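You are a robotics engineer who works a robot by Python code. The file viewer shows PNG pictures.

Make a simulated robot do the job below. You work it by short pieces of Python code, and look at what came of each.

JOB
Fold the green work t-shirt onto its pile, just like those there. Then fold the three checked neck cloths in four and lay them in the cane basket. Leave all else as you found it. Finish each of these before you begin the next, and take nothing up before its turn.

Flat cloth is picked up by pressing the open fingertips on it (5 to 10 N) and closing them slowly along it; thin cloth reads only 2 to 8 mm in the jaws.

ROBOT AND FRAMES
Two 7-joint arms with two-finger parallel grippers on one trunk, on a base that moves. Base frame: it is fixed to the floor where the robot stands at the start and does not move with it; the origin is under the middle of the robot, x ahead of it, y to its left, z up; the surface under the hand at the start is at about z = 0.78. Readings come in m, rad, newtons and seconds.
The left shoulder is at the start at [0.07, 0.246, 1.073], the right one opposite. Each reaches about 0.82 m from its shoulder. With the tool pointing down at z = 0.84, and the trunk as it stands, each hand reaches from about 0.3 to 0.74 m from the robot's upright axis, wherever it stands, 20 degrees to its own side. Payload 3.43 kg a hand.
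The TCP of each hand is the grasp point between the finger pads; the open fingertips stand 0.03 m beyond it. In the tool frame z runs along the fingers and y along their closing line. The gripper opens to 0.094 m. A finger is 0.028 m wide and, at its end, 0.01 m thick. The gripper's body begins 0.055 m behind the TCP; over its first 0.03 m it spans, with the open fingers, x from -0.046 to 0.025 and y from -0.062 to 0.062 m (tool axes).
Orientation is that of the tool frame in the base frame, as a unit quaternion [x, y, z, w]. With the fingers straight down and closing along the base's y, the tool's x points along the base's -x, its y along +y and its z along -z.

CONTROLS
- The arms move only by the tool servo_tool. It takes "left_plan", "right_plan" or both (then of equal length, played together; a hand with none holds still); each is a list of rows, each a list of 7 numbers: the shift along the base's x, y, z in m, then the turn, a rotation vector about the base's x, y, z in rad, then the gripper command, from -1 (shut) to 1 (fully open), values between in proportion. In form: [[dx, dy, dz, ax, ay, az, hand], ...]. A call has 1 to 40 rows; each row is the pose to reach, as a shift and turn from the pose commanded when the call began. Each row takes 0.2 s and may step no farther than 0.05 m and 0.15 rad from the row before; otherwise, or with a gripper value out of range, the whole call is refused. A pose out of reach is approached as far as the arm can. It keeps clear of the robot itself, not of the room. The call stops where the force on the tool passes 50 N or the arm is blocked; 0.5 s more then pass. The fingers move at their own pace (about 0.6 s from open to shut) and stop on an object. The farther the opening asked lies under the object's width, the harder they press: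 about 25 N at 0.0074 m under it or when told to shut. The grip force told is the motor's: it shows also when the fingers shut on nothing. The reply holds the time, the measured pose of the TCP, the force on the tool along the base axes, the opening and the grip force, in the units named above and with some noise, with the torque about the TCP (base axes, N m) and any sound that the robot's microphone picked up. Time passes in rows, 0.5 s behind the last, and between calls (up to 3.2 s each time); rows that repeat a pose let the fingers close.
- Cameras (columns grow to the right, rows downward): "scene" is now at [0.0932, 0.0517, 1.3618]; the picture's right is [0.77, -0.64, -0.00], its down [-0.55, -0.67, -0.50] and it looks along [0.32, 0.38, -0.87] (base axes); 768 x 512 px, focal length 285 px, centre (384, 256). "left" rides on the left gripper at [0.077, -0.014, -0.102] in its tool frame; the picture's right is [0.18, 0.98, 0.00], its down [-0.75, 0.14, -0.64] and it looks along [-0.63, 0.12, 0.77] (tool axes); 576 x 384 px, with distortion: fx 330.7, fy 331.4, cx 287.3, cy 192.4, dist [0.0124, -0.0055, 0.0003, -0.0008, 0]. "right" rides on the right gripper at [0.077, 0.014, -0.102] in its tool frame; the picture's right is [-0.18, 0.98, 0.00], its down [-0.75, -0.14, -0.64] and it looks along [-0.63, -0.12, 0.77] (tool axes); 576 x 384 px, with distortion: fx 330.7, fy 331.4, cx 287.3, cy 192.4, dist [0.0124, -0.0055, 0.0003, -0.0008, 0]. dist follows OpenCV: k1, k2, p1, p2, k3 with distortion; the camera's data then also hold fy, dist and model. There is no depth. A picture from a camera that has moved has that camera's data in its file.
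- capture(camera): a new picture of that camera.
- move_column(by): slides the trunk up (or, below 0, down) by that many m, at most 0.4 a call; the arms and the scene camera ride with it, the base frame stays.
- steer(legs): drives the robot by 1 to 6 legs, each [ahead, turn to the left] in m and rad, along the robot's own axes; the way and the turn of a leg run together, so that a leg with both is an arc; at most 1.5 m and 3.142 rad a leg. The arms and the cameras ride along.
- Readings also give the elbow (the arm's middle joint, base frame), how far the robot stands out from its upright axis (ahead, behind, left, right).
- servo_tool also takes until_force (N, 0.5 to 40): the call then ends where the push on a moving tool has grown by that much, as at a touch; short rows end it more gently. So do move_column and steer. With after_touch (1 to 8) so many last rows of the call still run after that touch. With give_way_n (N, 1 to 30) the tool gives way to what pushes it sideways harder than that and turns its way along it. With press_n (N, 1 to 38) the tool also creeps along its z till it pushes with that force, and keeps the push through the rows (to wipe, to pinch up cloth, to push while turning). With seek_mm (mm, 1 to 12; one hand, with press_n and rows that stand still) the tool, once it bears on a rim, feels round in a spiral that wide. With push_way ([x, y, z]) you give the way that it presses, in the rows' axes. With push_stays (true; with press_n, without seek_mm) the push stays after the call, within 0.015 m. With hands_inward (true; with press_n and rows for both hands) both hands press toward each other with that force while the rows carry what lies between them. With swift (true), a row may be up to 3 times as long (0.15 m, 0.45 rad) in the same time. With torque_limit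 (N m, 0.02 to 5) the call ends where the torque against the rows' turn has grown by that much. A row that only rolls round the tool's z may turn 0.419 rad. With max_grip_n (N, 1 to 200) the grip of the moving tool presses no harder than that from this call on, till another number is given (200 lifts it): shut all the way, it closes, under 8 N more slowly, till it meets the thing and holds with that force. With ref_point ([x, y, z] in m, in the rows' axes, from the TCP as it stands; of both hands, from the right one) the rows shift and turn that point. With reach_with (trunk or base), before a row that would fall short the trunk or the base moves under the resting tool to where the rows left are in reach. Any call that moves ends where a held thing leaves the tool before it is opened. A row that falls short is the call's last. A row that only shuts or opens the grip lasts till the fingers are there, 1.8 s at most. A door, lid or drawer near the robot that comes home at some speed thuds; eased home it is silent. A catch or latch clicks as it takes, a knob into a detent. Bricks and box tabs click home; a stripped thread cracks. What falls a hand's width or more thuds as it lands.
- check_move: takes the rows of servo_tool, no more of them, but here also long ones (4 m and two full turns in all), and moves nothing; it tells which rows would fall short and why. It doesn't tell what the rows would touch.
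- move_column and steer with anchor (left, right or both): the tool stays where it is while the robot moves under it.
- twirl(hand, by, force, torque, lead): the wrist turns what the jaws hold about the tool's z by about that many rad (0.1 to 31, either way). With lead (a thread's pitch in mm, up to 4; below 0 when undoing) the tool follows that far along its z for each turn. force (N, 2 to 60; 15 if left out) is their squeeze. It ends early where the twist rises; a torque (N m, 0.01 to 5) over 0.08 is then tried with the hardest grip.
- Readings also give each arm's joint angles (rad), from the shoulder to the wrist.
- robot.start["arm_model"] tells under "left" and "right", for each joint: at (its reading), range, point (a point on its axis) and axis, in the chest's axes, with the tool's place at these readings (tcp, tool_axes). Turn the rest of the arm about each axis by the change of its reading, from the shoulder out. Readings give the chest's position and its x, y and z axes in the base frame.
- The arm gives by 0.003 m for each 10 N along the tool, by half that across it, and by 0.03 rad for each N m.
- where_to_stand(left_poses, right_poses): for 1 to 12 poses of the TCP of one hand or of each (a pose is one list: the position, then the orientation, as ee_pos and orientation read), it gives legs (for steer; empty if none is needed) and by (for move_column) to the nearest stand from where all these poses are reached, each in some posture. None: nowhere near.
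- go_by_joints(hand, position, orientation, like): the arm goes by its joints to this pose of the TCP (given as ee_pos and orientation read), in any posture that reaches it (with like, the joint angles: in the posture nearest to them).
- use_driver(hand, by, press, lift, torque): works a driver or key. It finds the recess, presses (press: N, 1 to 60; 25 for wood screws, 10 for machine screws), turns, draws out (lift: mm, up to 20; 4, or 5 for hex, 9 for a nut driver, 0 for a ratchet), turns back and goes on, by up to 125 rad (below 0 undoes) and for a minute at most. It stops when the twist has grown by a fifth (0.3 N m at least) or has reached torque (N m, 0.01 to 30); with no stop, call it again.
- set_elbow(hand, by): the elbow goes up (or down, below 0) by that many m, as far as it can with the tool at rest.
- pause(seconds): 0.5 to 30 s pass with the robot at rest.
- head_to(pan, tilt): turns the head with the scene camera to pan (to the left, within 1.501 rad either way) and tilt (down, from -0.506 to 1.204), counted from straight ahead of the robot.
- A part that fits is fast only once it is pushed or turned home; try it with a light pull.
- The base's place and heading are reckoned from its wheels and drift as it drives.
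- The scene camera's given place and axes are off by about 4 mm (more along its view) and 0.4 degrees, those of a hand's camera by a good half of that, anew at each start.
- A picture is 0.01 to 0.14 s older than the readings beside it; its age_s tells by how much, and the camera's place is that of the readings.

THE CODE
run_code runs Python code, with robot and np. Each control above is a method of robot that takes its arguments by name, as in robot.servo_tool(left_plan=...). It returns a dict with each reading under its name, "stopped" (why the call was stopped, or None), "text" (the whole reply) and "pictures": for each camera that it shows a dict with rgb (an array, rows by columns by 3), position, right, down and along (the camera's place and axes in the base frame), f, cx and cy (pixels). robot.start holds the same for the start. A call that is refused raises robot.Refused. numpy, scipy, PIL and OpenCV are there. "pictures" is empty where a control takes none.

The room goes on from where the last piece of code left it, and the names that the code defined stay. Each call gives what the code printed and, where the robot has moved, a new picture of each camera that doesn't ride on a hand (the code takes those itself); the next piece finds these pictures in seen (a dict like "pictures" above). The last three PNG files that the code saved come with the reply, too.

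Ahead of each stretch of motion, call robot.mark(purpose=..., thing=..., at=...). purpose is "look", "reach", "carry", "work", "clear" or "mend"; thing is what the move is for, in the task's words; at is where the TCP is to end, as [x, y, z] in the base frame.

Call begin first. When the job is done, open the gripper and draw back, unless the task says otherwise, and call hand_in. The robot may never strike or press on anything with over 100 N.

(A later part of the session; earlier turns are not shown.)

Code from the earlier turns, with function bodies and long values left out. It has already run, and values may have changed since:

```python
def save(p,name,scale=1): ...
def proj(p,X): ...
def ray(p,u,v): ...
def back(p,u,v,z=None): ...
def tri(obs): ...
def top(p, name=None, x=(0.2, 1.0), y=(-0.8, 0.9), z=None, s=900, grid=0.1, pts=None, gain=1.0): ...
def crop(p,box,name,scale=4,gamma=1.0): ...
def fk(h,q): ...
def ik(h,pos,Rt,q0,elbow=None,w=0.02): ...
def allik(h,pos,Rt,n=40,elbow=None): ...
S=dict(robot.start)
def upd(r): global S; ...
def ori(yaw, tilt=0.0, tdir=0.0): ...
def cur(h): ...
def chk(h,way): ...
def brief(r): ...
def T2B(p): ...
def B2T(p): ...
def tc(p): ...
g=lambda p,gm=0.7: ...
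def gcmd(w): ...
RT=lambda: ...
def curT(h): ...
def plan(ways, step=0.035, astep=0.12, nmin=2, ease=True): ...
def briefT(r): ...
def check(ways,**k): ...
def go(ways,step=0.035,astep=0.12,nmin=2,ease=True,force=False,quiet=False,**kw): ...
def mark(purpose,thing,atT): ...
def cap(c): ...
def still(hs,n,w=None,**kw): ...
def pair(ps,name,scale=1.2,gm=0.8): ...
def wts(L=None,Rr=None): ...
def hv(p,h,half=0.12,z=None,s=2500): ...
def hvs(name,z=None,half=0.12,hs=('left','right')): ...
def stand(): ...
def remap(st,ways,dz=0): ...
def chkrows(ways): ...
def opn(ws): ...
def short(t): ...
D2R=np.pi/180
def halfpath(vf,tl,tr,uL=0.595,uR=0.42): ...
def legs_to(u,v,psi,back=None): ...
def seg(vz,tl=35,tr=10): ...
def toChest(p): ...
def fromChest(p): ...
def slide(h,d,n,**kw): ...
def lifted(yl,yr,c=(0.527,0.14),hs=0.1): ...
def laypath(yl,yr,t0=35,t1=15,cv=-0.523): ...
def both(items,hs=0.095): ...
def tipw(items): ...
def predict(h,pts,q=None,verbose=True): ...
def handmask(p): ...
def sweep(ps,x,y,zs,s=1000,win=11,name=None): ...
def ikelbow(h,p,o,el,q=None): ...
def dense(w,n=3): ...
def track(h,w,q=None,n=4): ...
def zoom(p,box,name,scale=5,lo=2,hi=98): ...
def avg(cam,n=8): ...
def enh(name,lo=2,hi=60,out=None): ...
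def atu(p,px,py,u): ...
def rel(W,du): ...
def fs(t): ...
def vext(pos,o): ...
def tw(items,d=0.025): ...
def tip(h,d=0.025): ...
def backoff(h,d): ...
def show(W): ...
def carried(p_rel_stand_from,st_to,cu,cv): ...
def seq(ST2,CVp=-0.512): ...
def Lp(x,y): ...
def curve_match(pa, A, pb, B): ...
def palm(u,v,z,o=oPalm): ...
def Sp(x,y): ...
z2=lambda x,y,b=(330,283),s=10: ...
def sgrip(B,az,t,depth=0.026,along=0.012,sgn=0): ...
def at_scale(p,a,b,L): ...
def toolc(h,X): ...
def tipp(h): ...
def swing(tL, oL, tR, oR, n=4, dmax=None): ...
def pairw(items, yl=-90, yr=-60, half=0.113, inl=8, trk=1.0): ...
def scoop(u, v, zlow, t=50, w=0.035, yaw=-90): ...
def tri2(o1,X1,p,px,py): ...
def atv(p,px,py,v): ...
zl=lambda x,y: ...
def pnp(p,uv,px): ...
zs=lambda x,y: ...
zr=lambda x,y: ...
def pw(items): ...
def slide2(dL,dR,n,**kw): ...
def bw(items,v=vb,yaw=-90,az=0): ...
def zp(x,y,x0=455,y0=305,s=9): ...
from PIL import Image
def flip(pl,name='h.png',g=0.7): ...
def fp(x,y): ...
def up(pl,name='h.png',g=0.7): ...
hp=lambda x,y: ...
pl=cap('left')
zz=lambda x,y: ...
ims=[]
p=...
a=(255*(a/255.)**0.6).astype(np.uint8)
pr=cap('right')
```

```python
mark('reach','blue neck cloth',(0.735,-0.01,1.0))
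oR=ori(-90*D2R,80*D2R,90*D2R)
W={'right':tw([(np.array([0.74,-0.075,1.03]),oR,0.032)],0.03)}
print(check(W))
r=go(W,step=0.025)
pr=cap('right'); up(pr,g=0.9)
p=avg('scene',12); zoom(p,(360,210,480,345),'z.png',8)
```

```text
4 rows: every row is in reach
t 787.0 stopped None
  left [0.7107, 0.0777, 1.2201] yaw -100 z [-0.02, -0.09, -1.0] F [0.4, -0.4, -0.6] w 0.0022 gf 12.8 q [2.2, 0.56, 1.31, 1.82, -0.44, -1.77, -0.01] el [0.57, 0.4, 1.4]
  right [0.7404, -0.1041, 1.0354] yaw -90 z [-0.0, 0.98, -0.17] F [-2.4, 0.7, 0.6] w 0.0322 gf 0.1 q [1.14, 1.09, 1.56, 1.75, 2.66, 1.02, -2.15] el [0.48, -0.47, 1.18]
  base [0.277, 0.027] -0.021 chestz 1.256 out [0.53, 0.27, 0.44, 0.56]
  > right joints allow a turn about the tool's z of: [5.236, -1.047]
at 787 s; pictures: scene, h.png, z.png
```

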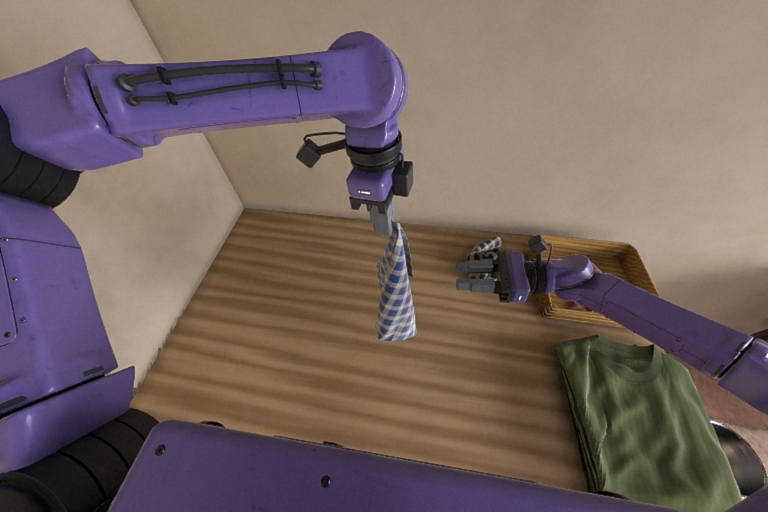

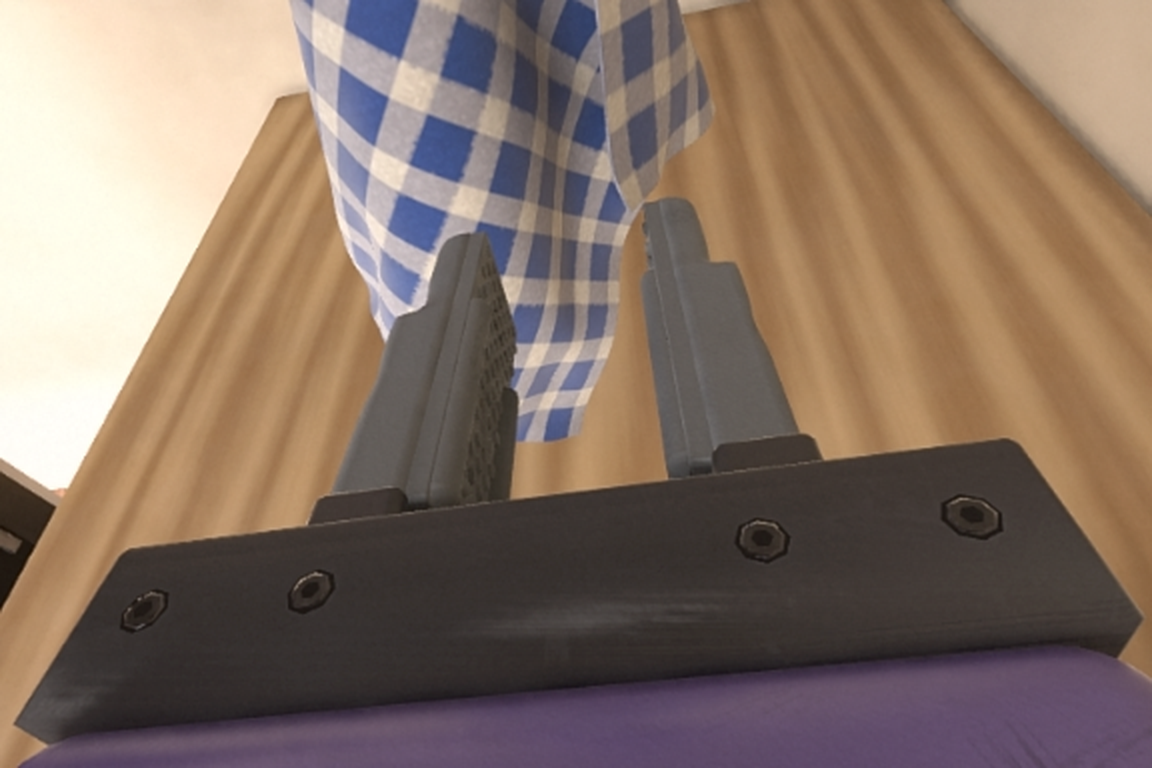

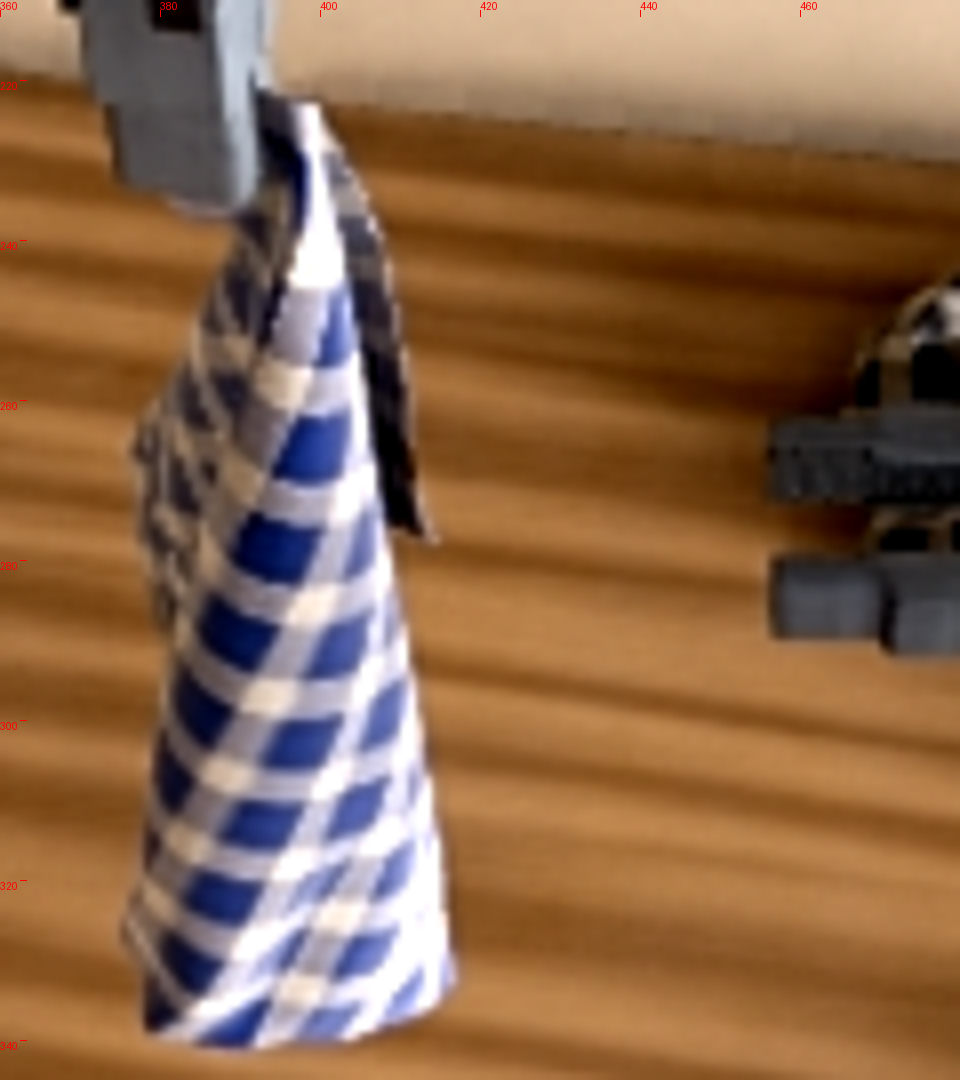

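```python
zz=lambda x,y:zp(x,y,360,210,8)
B,e_=tri([(p,*zz(436,541)),(pr,*hp(632,212))]); print(B,e_,toolc('right',B),np.linalg.norm(B-tipp('left')))
print(tri([(p,*zz(130,450)),(pr,*hp(714,115))]))
print(tri([(p,*zz(392,530)),(pr,*hp(660,185))]))
for b in [(610,160),(600,80),(597,0)]:
    print([np.round(atv(pr,*hp(*b),v),3) for v in (0.015,0.025)])
for b in [(660,185),(668,158),(712,125)]:
    print([np.round(back(pr,*hp(*b),z),3) for z in (B[2],B[2]+0.01)])
crop(pr,(270,0,380,130),'c.png',8,1.0)
```

```text
[0.754 0.013 0.981] [0.0026115984250716672, 0.002611598425071899] [-0.033  0.014  0.124] 0.22216544833934807
(array([0.795, 0.109, 0.956]), [0.0067968293790856855, 0.006796829379085852])
(array([0.762, 0.027, 0.979]), [0.006676310746669517, 0.006676310746669509])
[array([0.751, 0.015, 1.004]), array([0.751, 0.025, 0.998])]
[array([0.752, 0.015, 1.032]), array([0.752, 0.025, 1.027])]
[array([0.754, 0.015, 1.055]), array([0.754, 0.025, 1.051])]
[array([0.768, 0.029, 0.981]), array([0.767, 0.014, 0.991])]
[array([0.773, 0.046, 0.981]), array([0.772, 0.03 , 0.991])]
[array([0.793, 0.064, 0.981]), array([0.791, 0.047, 0.991])]
at 787 s; pictures: c.png
```

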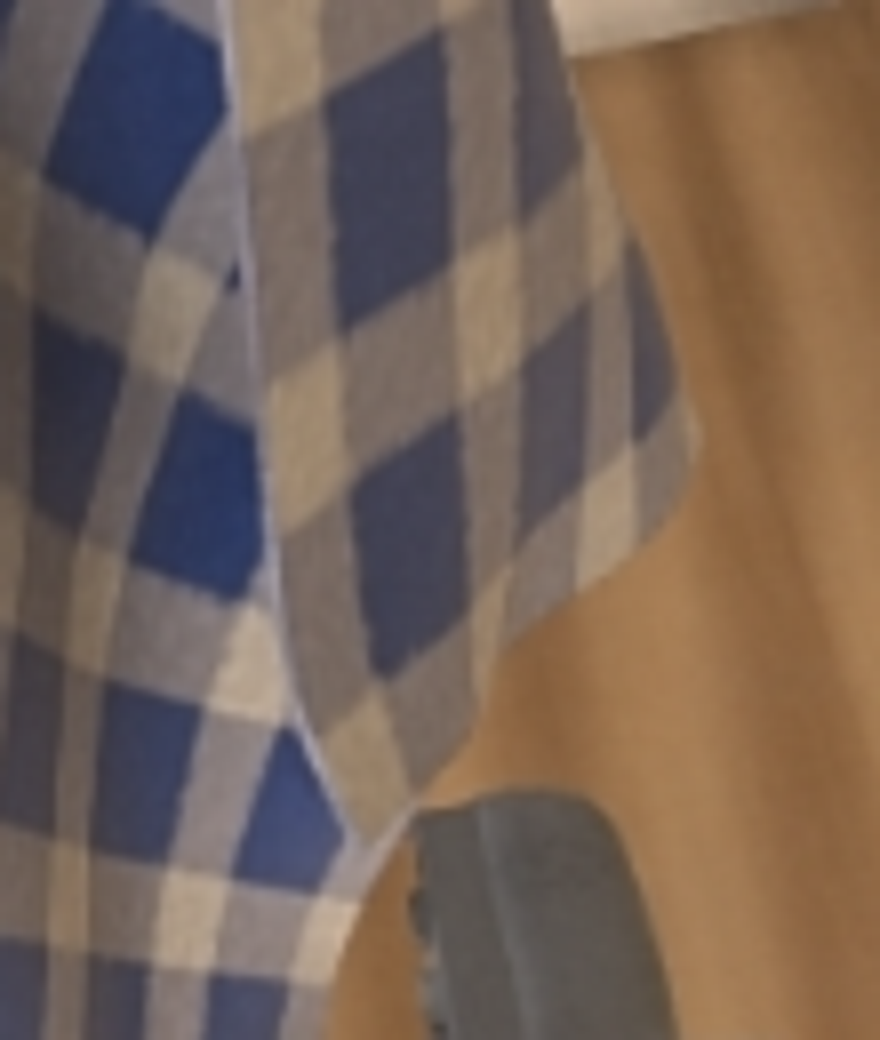

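```python
B=np.array([0.7565,0.013,0.981])
az=78
og=ori((az-180)*D2R,80*D2R,az*D2R); M=og.as_matrix(); d=M[:,2]; e=M[:,0]; print(d,e)
pg=B+0.021*d+0.012*e-0.03*d+np.array([0.001,0,0])
W={'right':[(pg-0.045*d,og,0.03),(pg,og,0.03)]}
print(check(W)); print(track('right',[curT('right')]+[(a,b) for a,b,c in W['right']]))
r=go(W,step=0.016)
pr=cap('right'); up(pr,g=0.9)
p=avg('scene',12); zoom(p,(380,235,470,315),'z.png',11)
print(toolc('right',B))
```

```text
[ 0.205  0.963 -0.174] [0.036 0.17  0.985]
6 rows: every row is in reach
[ 0.75 -0.04  1.  ] [ 1.    0.98  1.61  1.84  2.83  0.55 -2.09] 0.0 el [ 0.49 -0.45  1.15]
[0.76 0.01 0.99] [ 1.    0.85  1.6   1.78  2.84  0.46 -2.06] 0.0 el [ 0.52 -0.42  1.14]
[ 1.003  0.849  1.599  1.775  2.842  0.462 -2.061]
t 789.4 stopped None
  left [0.7107, 0.0779, 1.22] yaw -100 z [-0.02, -0.09, -1.0] F [-0.4, -0.0, -0.9] w 0.0022 gf 12.9 q [2.2, 0.56, 1.31, 1.82, -0.44, -1.76, -0.01] el [0.57, 0.4, 1.4]
  right [0.7557, 0.006, 0.9945] yaw -103 z [0.2, 0.96, -0.18] F [-1.1, 1.0, -0.3] w 0.0292 gf 0.1 q [0.8, 0.83, 1.84, 1.78, 2.48, 0.51, -1.81] el [0.5, -0.42, 1.11]
  base [0.277, 0.027] -0.021 chestz 1.2565 out [0.52, 0.27, 0.44, 0.51]
  > right joints allow a turn about the tool's z of: [5.061, -1.396]
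[-0.012 -0.001  0.009]
at 789 s; pictures: scene, h.png, z.png
```

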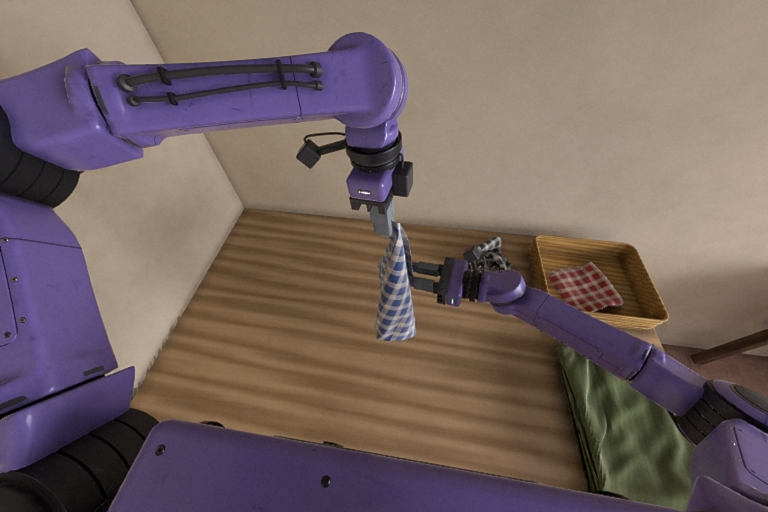

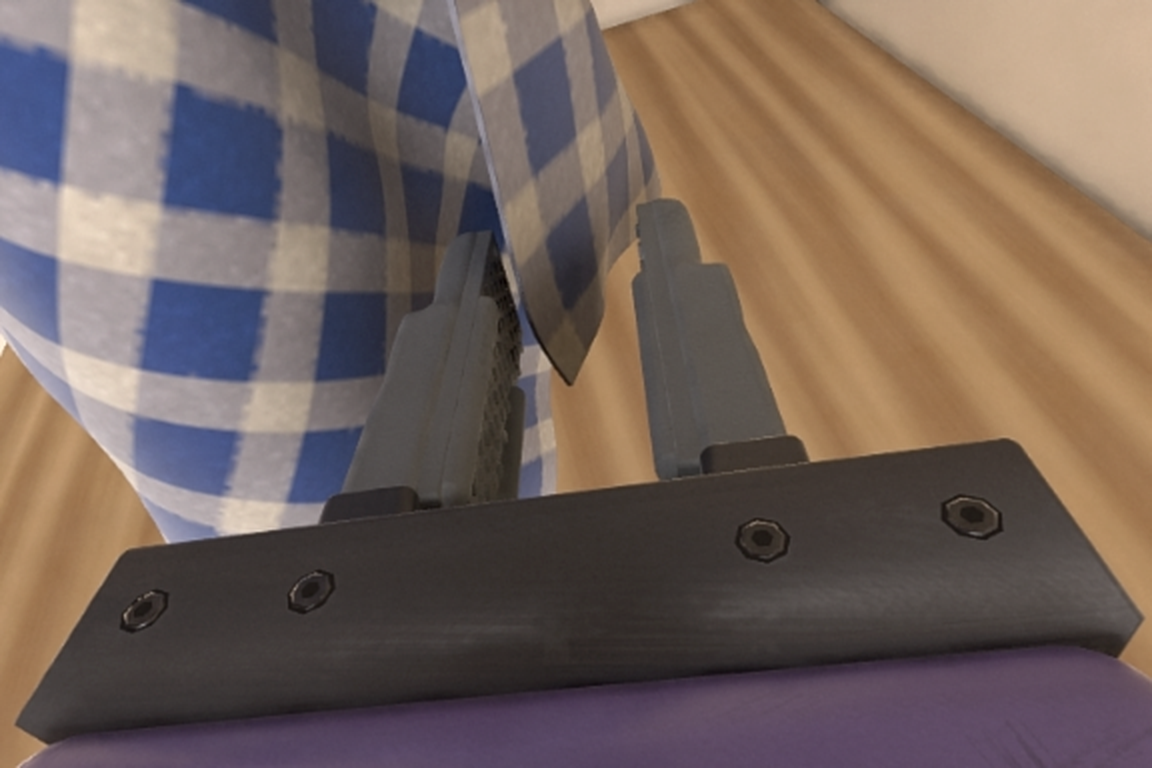

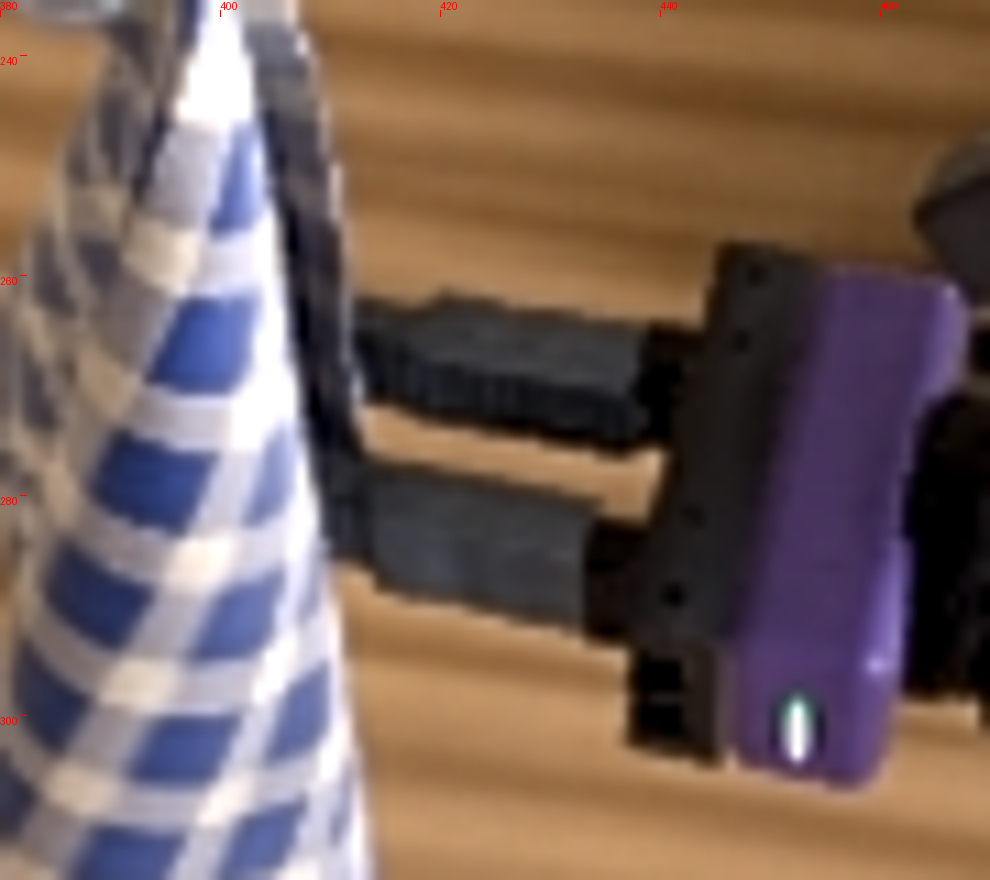

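```python
c=proj(pr,B); print(c[0]*2,c[1]*2)
X,e_=tri([(p,360+436/8-.5,210+541/8-.5),(pr,*hp(571,385))]); print(X,e_,toolc('right',X))
pp,oo=curT('right')
for xyz in [(-0.012,0,0.005),(-0.012,0,0.009),(-0.016,0,0.009),(-0.008,0,0.005)]:
    c=proj(pr,pp+oo.apply(xyz)); print(xyz,c[0]*2,c[1]*2)
```

```text
580.8087025119145 379.9383448084045
[0.753 0.013 0.98 ] [0.0011355812540184075, 0.001135581254018293] [-0.013 -0.004  0.008]
(-0.012, 0, 0.005) 583.9621561291402 392.23906030401326
(-0.012, 0, 0.009) 583.7450160694232 380.2028156504795
(-0.016, 0, 0.009) 586.937069237774 394.00717202263445
(-0.008, 0, 0.005) 580.585745538604 377.8411733237993
at 789 s; pictures: none, as the robot has not moved
```

```python
r=go({'right':[(pg+oo.apply([0,-0.002,0]),og,0.012)]},nmin=3,quiet=True)
r=still(['right'],3,w=0.0,max_grip_n=12)
print(S['right_grip_width'])
pr=cap('right'); up(pr,'h0.png',g=0.9)
o90=ori(-90*D2R)
W=swing((0.64,0.19,1.10),o90,(0.64,-0.066,1.10),o90)
print(check(W,step=0.022,astep=0.09))
print(track('right',[curT('right')]+[(a,b) for a,b,c in W['right']]))
print(track('left',[curT('left')]+[(a,b) for a,b,c in W['left']]))
```

```text
t 791.7 stopped None
  left [0.7107, 0.0778, 1.2201] yaw -100 z [-0.02, -0.09, -1.0] F [-0.2, -0.1, -1.0] w 0.0022 gf 12.4 q [2.2, 0.56, 1.31, 1.82, -0.44, -1.76, -0.01] el [0.57, 0.4, 1.4]
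  right [0.7544, 0.0073, 0.9945] yaw -103 z [0.2, 0.96, -0.18] F [-1.3, 0.7, 0.1] w 0.0019 gf 12.2 q [0.8, 0.83, 1.83, 1.78, 2.47, 0.5, -1.8] el [0.5, -0.42, 1.11]
  base [0.277, 0.027] -0.021 chestz 1.2565 out [0.52, 0.27, 0.44, 0.51]
  > right joints allow a turn about the tool's z of: [5.061, -1.396]
0.0019
18 rows: every row is in reach
[ 0.73 -0.02  1.01] [ 1.38  0.98  1.36  2.    2.07  0.46 -1.16] 0.0 el [ 0.52 -0.45  1.21]
[ 0.7  -0.05  1.05] [ 1.79  0.97  1.14  2.14  1.66  0.75 -0.74] 0.0 el [ 0.52 -0.45  1.28]
[ 0.67 -0.06  1.09] [ 2.07  0.86  1.09  2.21  1.56  1.14 -0.65] 0.0 el [ 0.53 -0.43  1.34]
[ 0.64 -0.07  1.13] [ 2.27  0.63  1.11  2.18  1.6   1.51 -0.68] 0.0 el [ 0.54 -0.37  1.41]
[ 2.274  0.63   1.114  2.184  1.599  1.509 -0.68 ]
[0.69 0.12 1.22] [ 2.26  0.7   1.28  1.96 -0.44 -1.78  0.05] 0.0 el [0.55 0.43 1.4 ]
[0.67 0.15 1.2 ] [ 2.28  0.82  1.23  2.1  -0.48 -1.79  0.1 ] 0.0 el [0.53 0.46 1.39]
[0.65 0.18 1.17] [ 2.28  0.93  1.18  2.22 -0.57 -1.77  0.14] 0.0 el [0.51 0.48 1.37]
[0.64 0.19 1.13] [ 2.24  0.99  1.12  2.32 -0.7  -1.72  0.2 ] 0.0 el [0.51 0.5  1.36]
[ 2.237  0.989  1.122  2.319 -0.702 -1.718  0.199]
at 792 s; pictures: scene, h0.png
```

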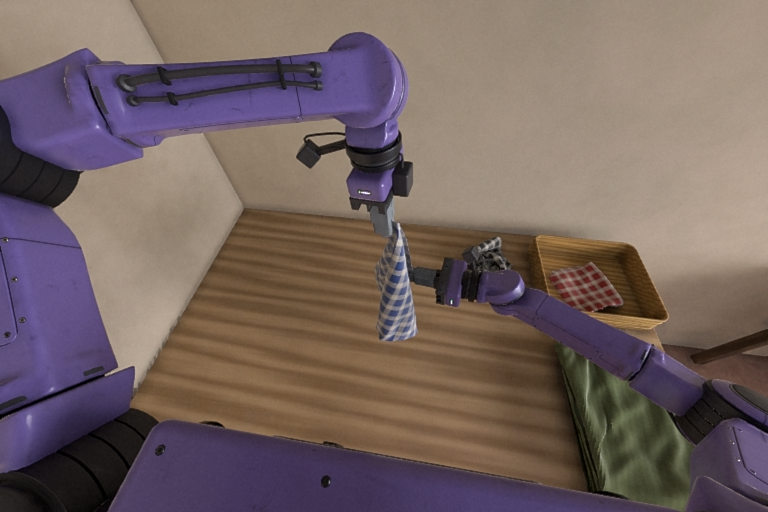

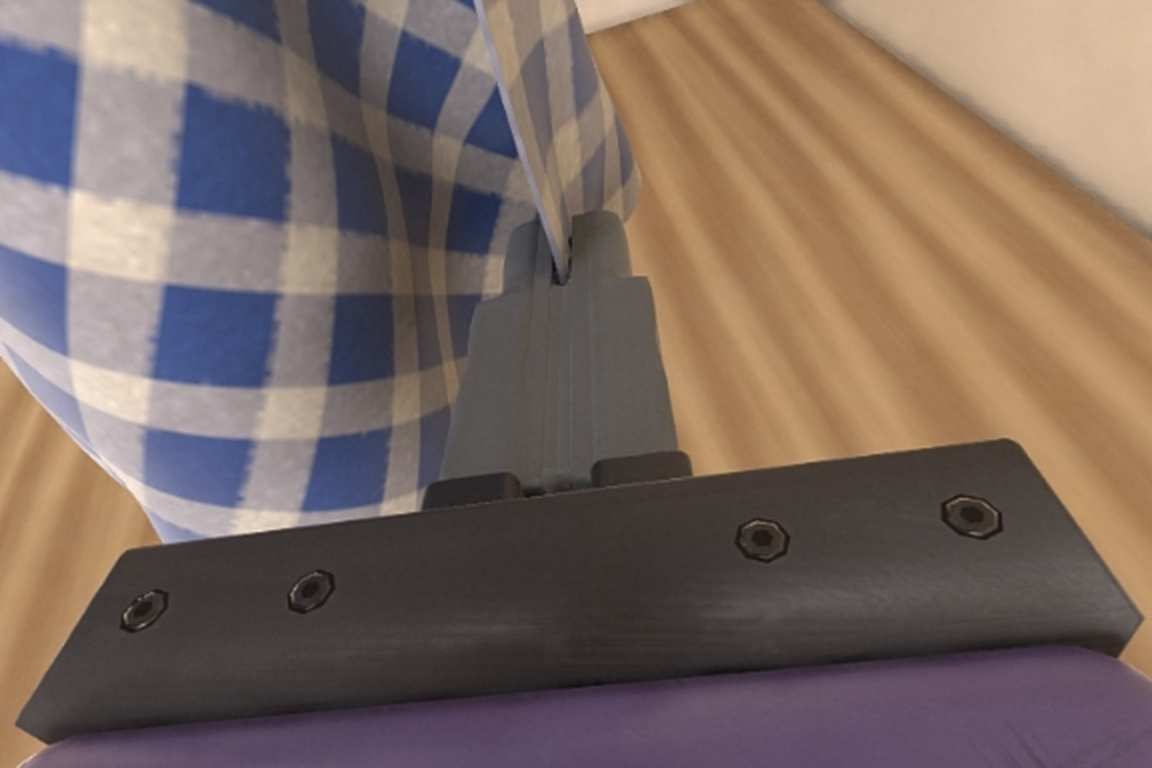

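```python
mark('work','blue neck cloth',(0.64,-0.066,1.13))
r=go(W,step=0.018,astep=0.08)
p=avg('scene',8); zoom(p,(300,240,490,380),'z.png',6)
pr=cap('right'); pl=cap('left'); pair([pl,pr],'h.png')
```

```text
t 796.2 stopped None
  left [0.6399, 0.1905, 1.1298] yaw -90 z [0.0, -0.0, -1.0] F [0.1, -0.4, -0.2] w 0.0022 gf 12.5 q [2.24, 0.99, 1.12, 2.32, -0.7, -1.71, 0.2] el [0.51, 0.5, 1.35]
  right [0.6395, -0.0656, 1.1295] yaw -90 z [0.0, 0.0, -1.0] F [0.0, 0.0, -0.4] w 0.0019 gf 12.7 q [2.34, 0.61, 1.05, 2.19, 1.66, 1.44, -0.68] el [0.53, -0.37, 1.42]
  base [0.277, 0.027] -0.021 chestz 1.2552 out [0.42, 0.27, 0.54, 0.46]
  > left joints allow a turn about the tool's z of: [4.014, -3.491]
  > right joints allow a turn about the tool's z of: [3.665, -2.269]
at 797 s; pictures: scene, z.png, h.png
```

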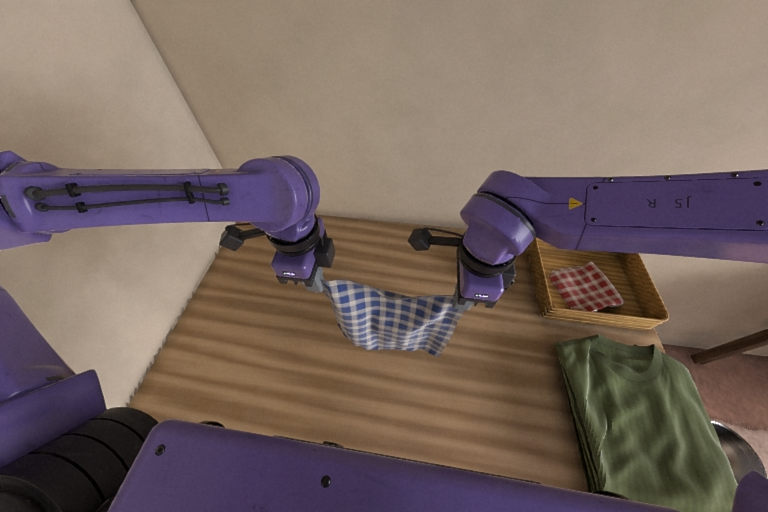

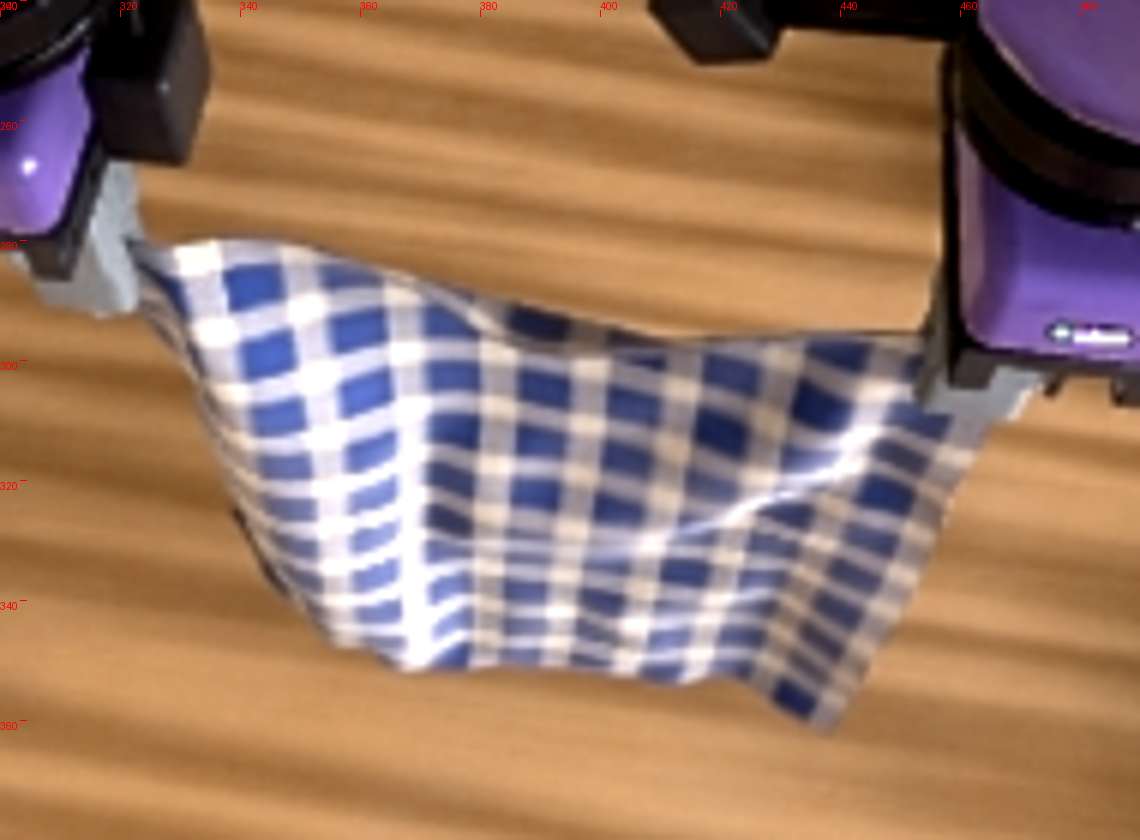

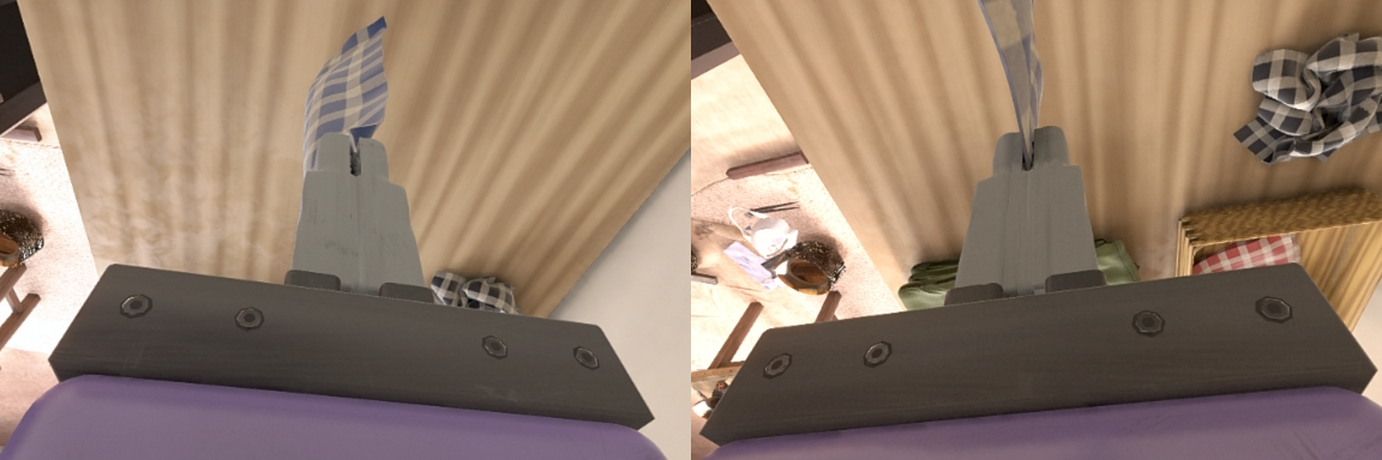

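```python
W=pw([(0.628,0.196,0.628,-0.070,1.08,0,-16,0)])
print(check(W))
r=go(W,step=0.008,astep=0.05)
robot.pause(seconds=2)
p=avg('scene',8); zoom(p,(300,250,490,390),'z.png',6)
pr=cap('right'); pl=cap('left'); pair([pl,pr],'h.png')
```

```text
5 rows: every row is in reach
t 799.5 stopped None
  left [0.6283, 0.1878, 1.109] yaw -90 z [-0.0, 0.28, -0.96] F [0.5, 0.1, -0.7] w 0.0022 gf 12.4 q [2.27, 0.73, 1.04, 2.3, -0.67, -1.82, 0.4] el [0.54, 0.44, 1.39]
  right [0.6287, -0.0705, 1.1107] yaw -90 z [0.0, 0.0, -1.0] F [0.1, 0.2, -0.3] w 0.0019 gf 12.8 q [2.32, 0.62, 1.03, 2.25, 1.62, 1.4, -0.62] el [0.53, -0.37, 1.41]
  base [0.277, 0.027] -0.021 chestz 1.2554 out [0.41, 0.27, 0.5, 0.47]
  > left joints allow a turn about the tool's z of: [4.189, -3.491]
  > right joints allow a turn about the tool's z of: [3.665, -2.269]
at 802 s; pictures: scene, z.png, h.png
```

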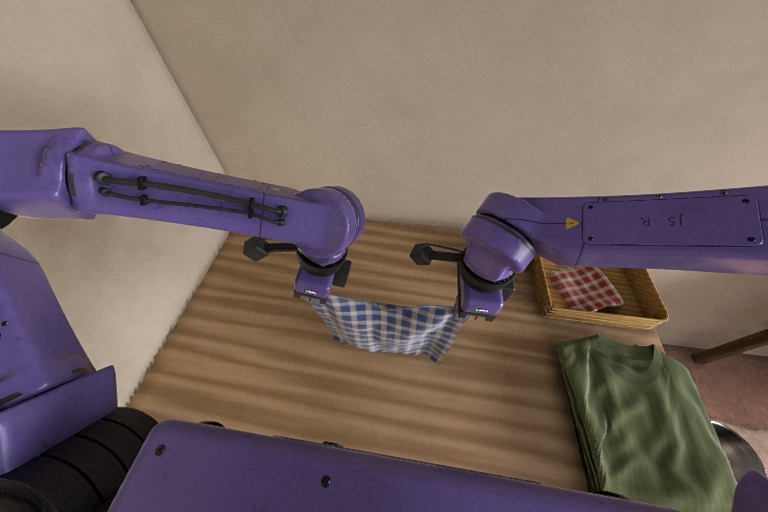

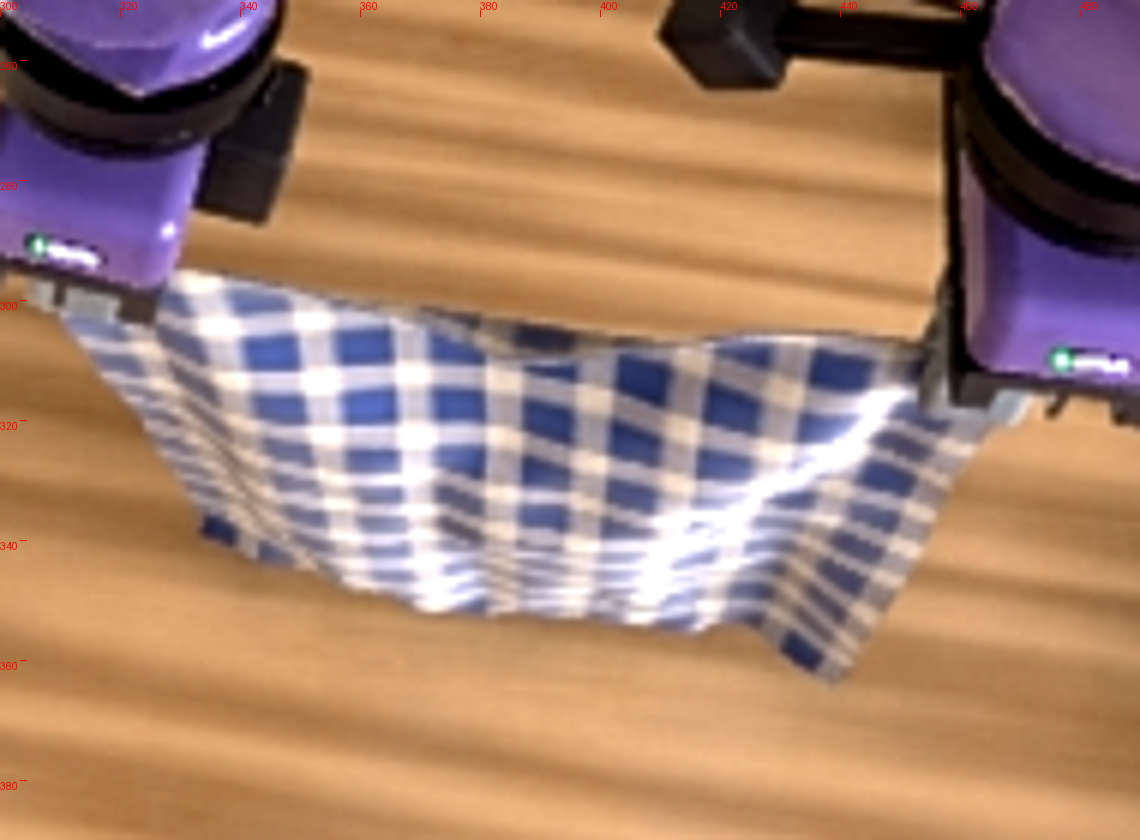

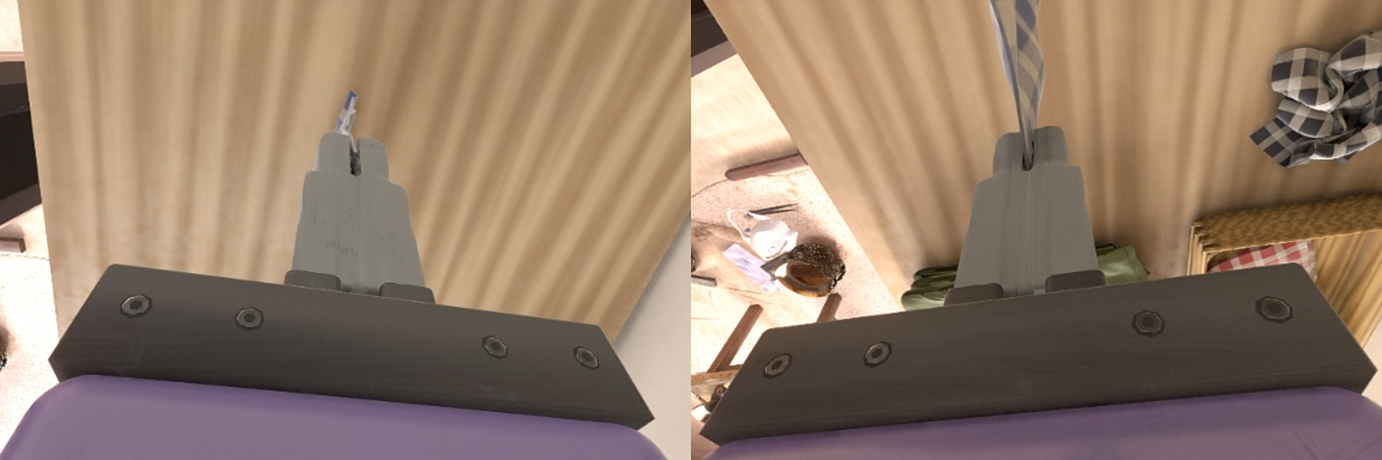

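```python
vL,vR=0.196,-0.070
W=pw([(u,vL,u,vR,z,0,-16,0) for u,z in [(0.68,1.035),(0.75,0.984),(0.855,0.905)]])
print(check(W,step=0.018))
r=go(W,step=0.018)
p=avg('scene',12); zoom(p,(300,240,490,380),'z.png',6)
top(p,'t.png',x=(0.58,0.92),y=(-0.14,0.26),z=0.782,s=2500,grid=0.05)
```

```text
18 rows: every row is in reach
t 805.7 stopped None
  left [0.8542, 0.1872, 0.9338] yaw -90 z [0.0, 0.27, -0.96] F [0.8, -0.0, -0.7] w 0.0022 gf 12.9 q [1.63, 0.37, 1.06, 1.27, -1.07, -1.59, -0.18] el [0.63, 0.35, 1.25]
  right [0.8548, -0.0705, 0.935] yaw -90 z [-0.0, 0.0, -1.0] F [-0.2, -0.3, 0.4] w 0.0019 gf 13.2 q [1.71, 0.22, 0.92, 1.2, 1.62, 1.25, -1.12] el [0.63, -0.27, 1.27]
  base [0.277, 0.027] -0.021 chestz 1.254 out [0.64, 0.27, 0.41, 0.37]
  > left joints allow a turn about the tool's z of: [2.967, -3.84]
  > right joints allow a turn about the tool's z of: [4.189, -1.745]
at 806 s; pictures: scene, z.png, t.png
```

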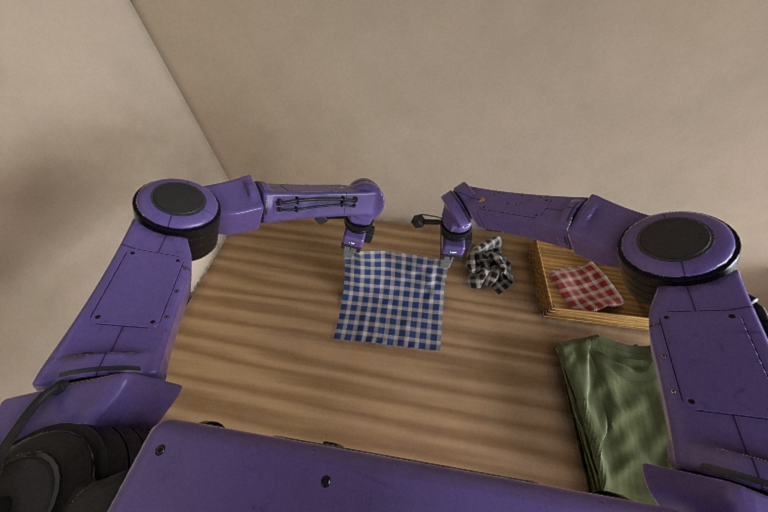

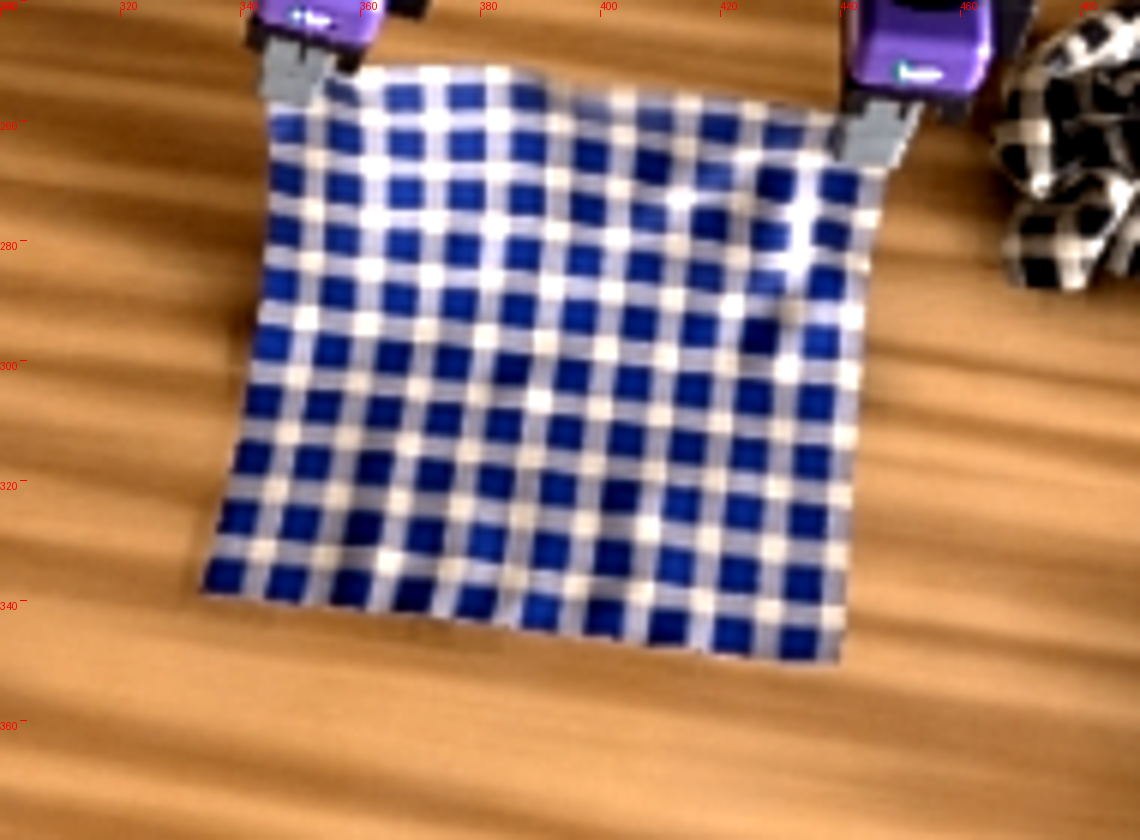

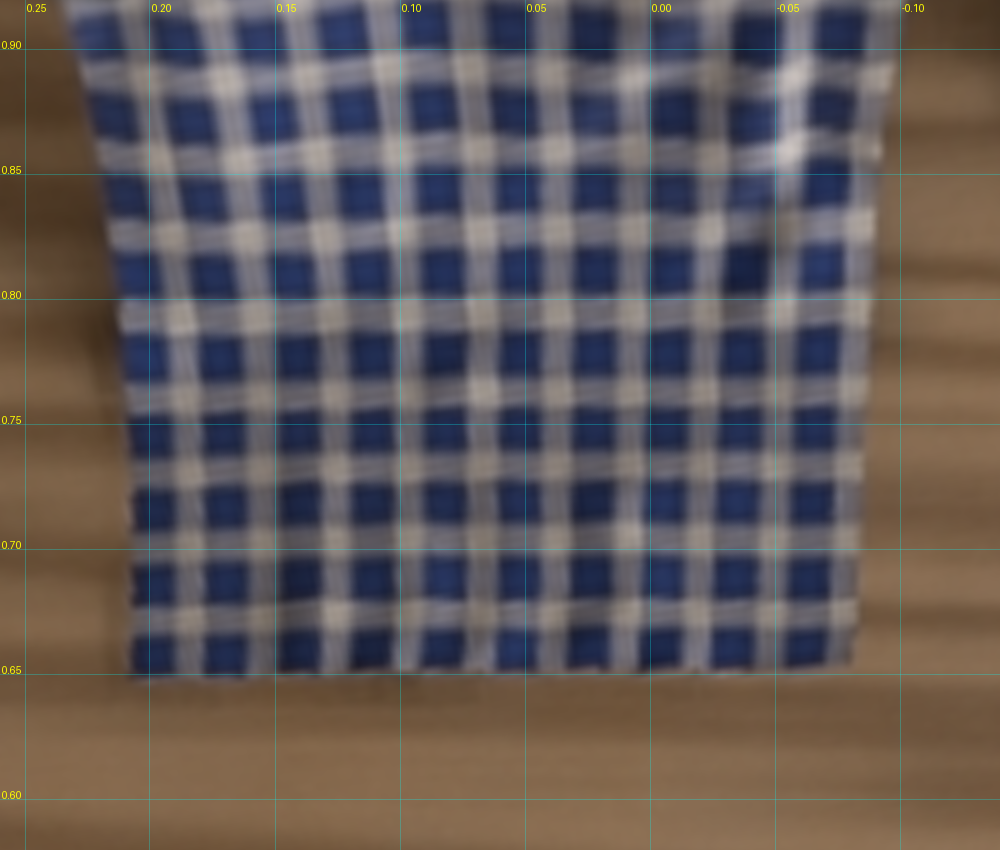

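```python
vL,vR=0.198,-0.068
items=[(0.805,vL,0.808,vR,0.887,10,-15,0),(0.757,vL,0.762,vR,0.86,22,-13,0),(0.714,vL,0.721,vR,0.83,31,-10,0),(0.69,vL,0.698,vR,0.808,34,-8,0)]
W=pw(items)
print(check(pw(items+[(0.677,vL,0.685,vR,0.799,35,-8,0)]),step=0.018))
print(track('left',[curT('left')]+[(a,b) for a,b,c in W['left']]))
r=go(W,step=0.016)
p=avg('scene',12); zoom(p,(310,270,480,380),'z.png',6)
pr=cap('right'); pl=cap('left'); pair([pl,pr],'h.png')
top(p,'t.png',x=(0.58,0.86),y=(-0.14,0.26),z=0.787,s=2500,grid=0.05)
```

```text
15 rows: every row is in reach
[0.8  0.19 0.92] [ 1.69  0.52  0.97  1.67 -1.38 -1.43  0.12] 0.0 el [0.62 0.39 1.27]
[0.75 0.19 0.89] [ 1.66  0.6   0.88  1.96 -1.81 -1.39  0.51] 0.0 el [0.61 0.41 1.26]
[0.7  0.19 0.86] [ 1.55  0.63  0.8   2.11 -2.18 -1.46  0.83] 0.0 el [0.6  0.42 1.23]
[0.67 0.19 0.83] [ 1.47  0.63  0.75  2.13 -2.34 -1.5   0.96] 0.0 el [0.6  0.42 1.21]
[ 1.467  0.634  0.755  2.127 -2.344 -1.504  0.957]
t 810.3 stopped None
  left [0.6735, 0.1935, 0.8325] yaw -85 z [0.55, 0.14, -0.82] F [1.2, -2.3, -0.8] w 0.0019 gf 12.3 q [1.49, 0.6, 0.73, 2.12, -2.33, -1.49, 0.98] el [0.6, 0.41, 1.21]
  right [0.6811, -0.0674, 0.8328] yaw -90 z [0.56, -0.0, -0.83] F [1.0, 1.0, -1.2] w 0.0019 gf 12.4 q [1.66, 0.2, 0.6, 2.02, 0.15, 1.24, 0.47] el [0.63, -0.27, 1.25]
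  base [0.277, 0.027] -0.021 chestz 1.2556 out [0.43, 0.27, 0.47, 0.35]
  > left joints allow a turn about the tool's z of: [3.142, -3.142]
  > right joints allow a turn about the tool's z of: [4.363, -1.571]
at 810 s; pictures: scene, z.png, h.png, t.png
```

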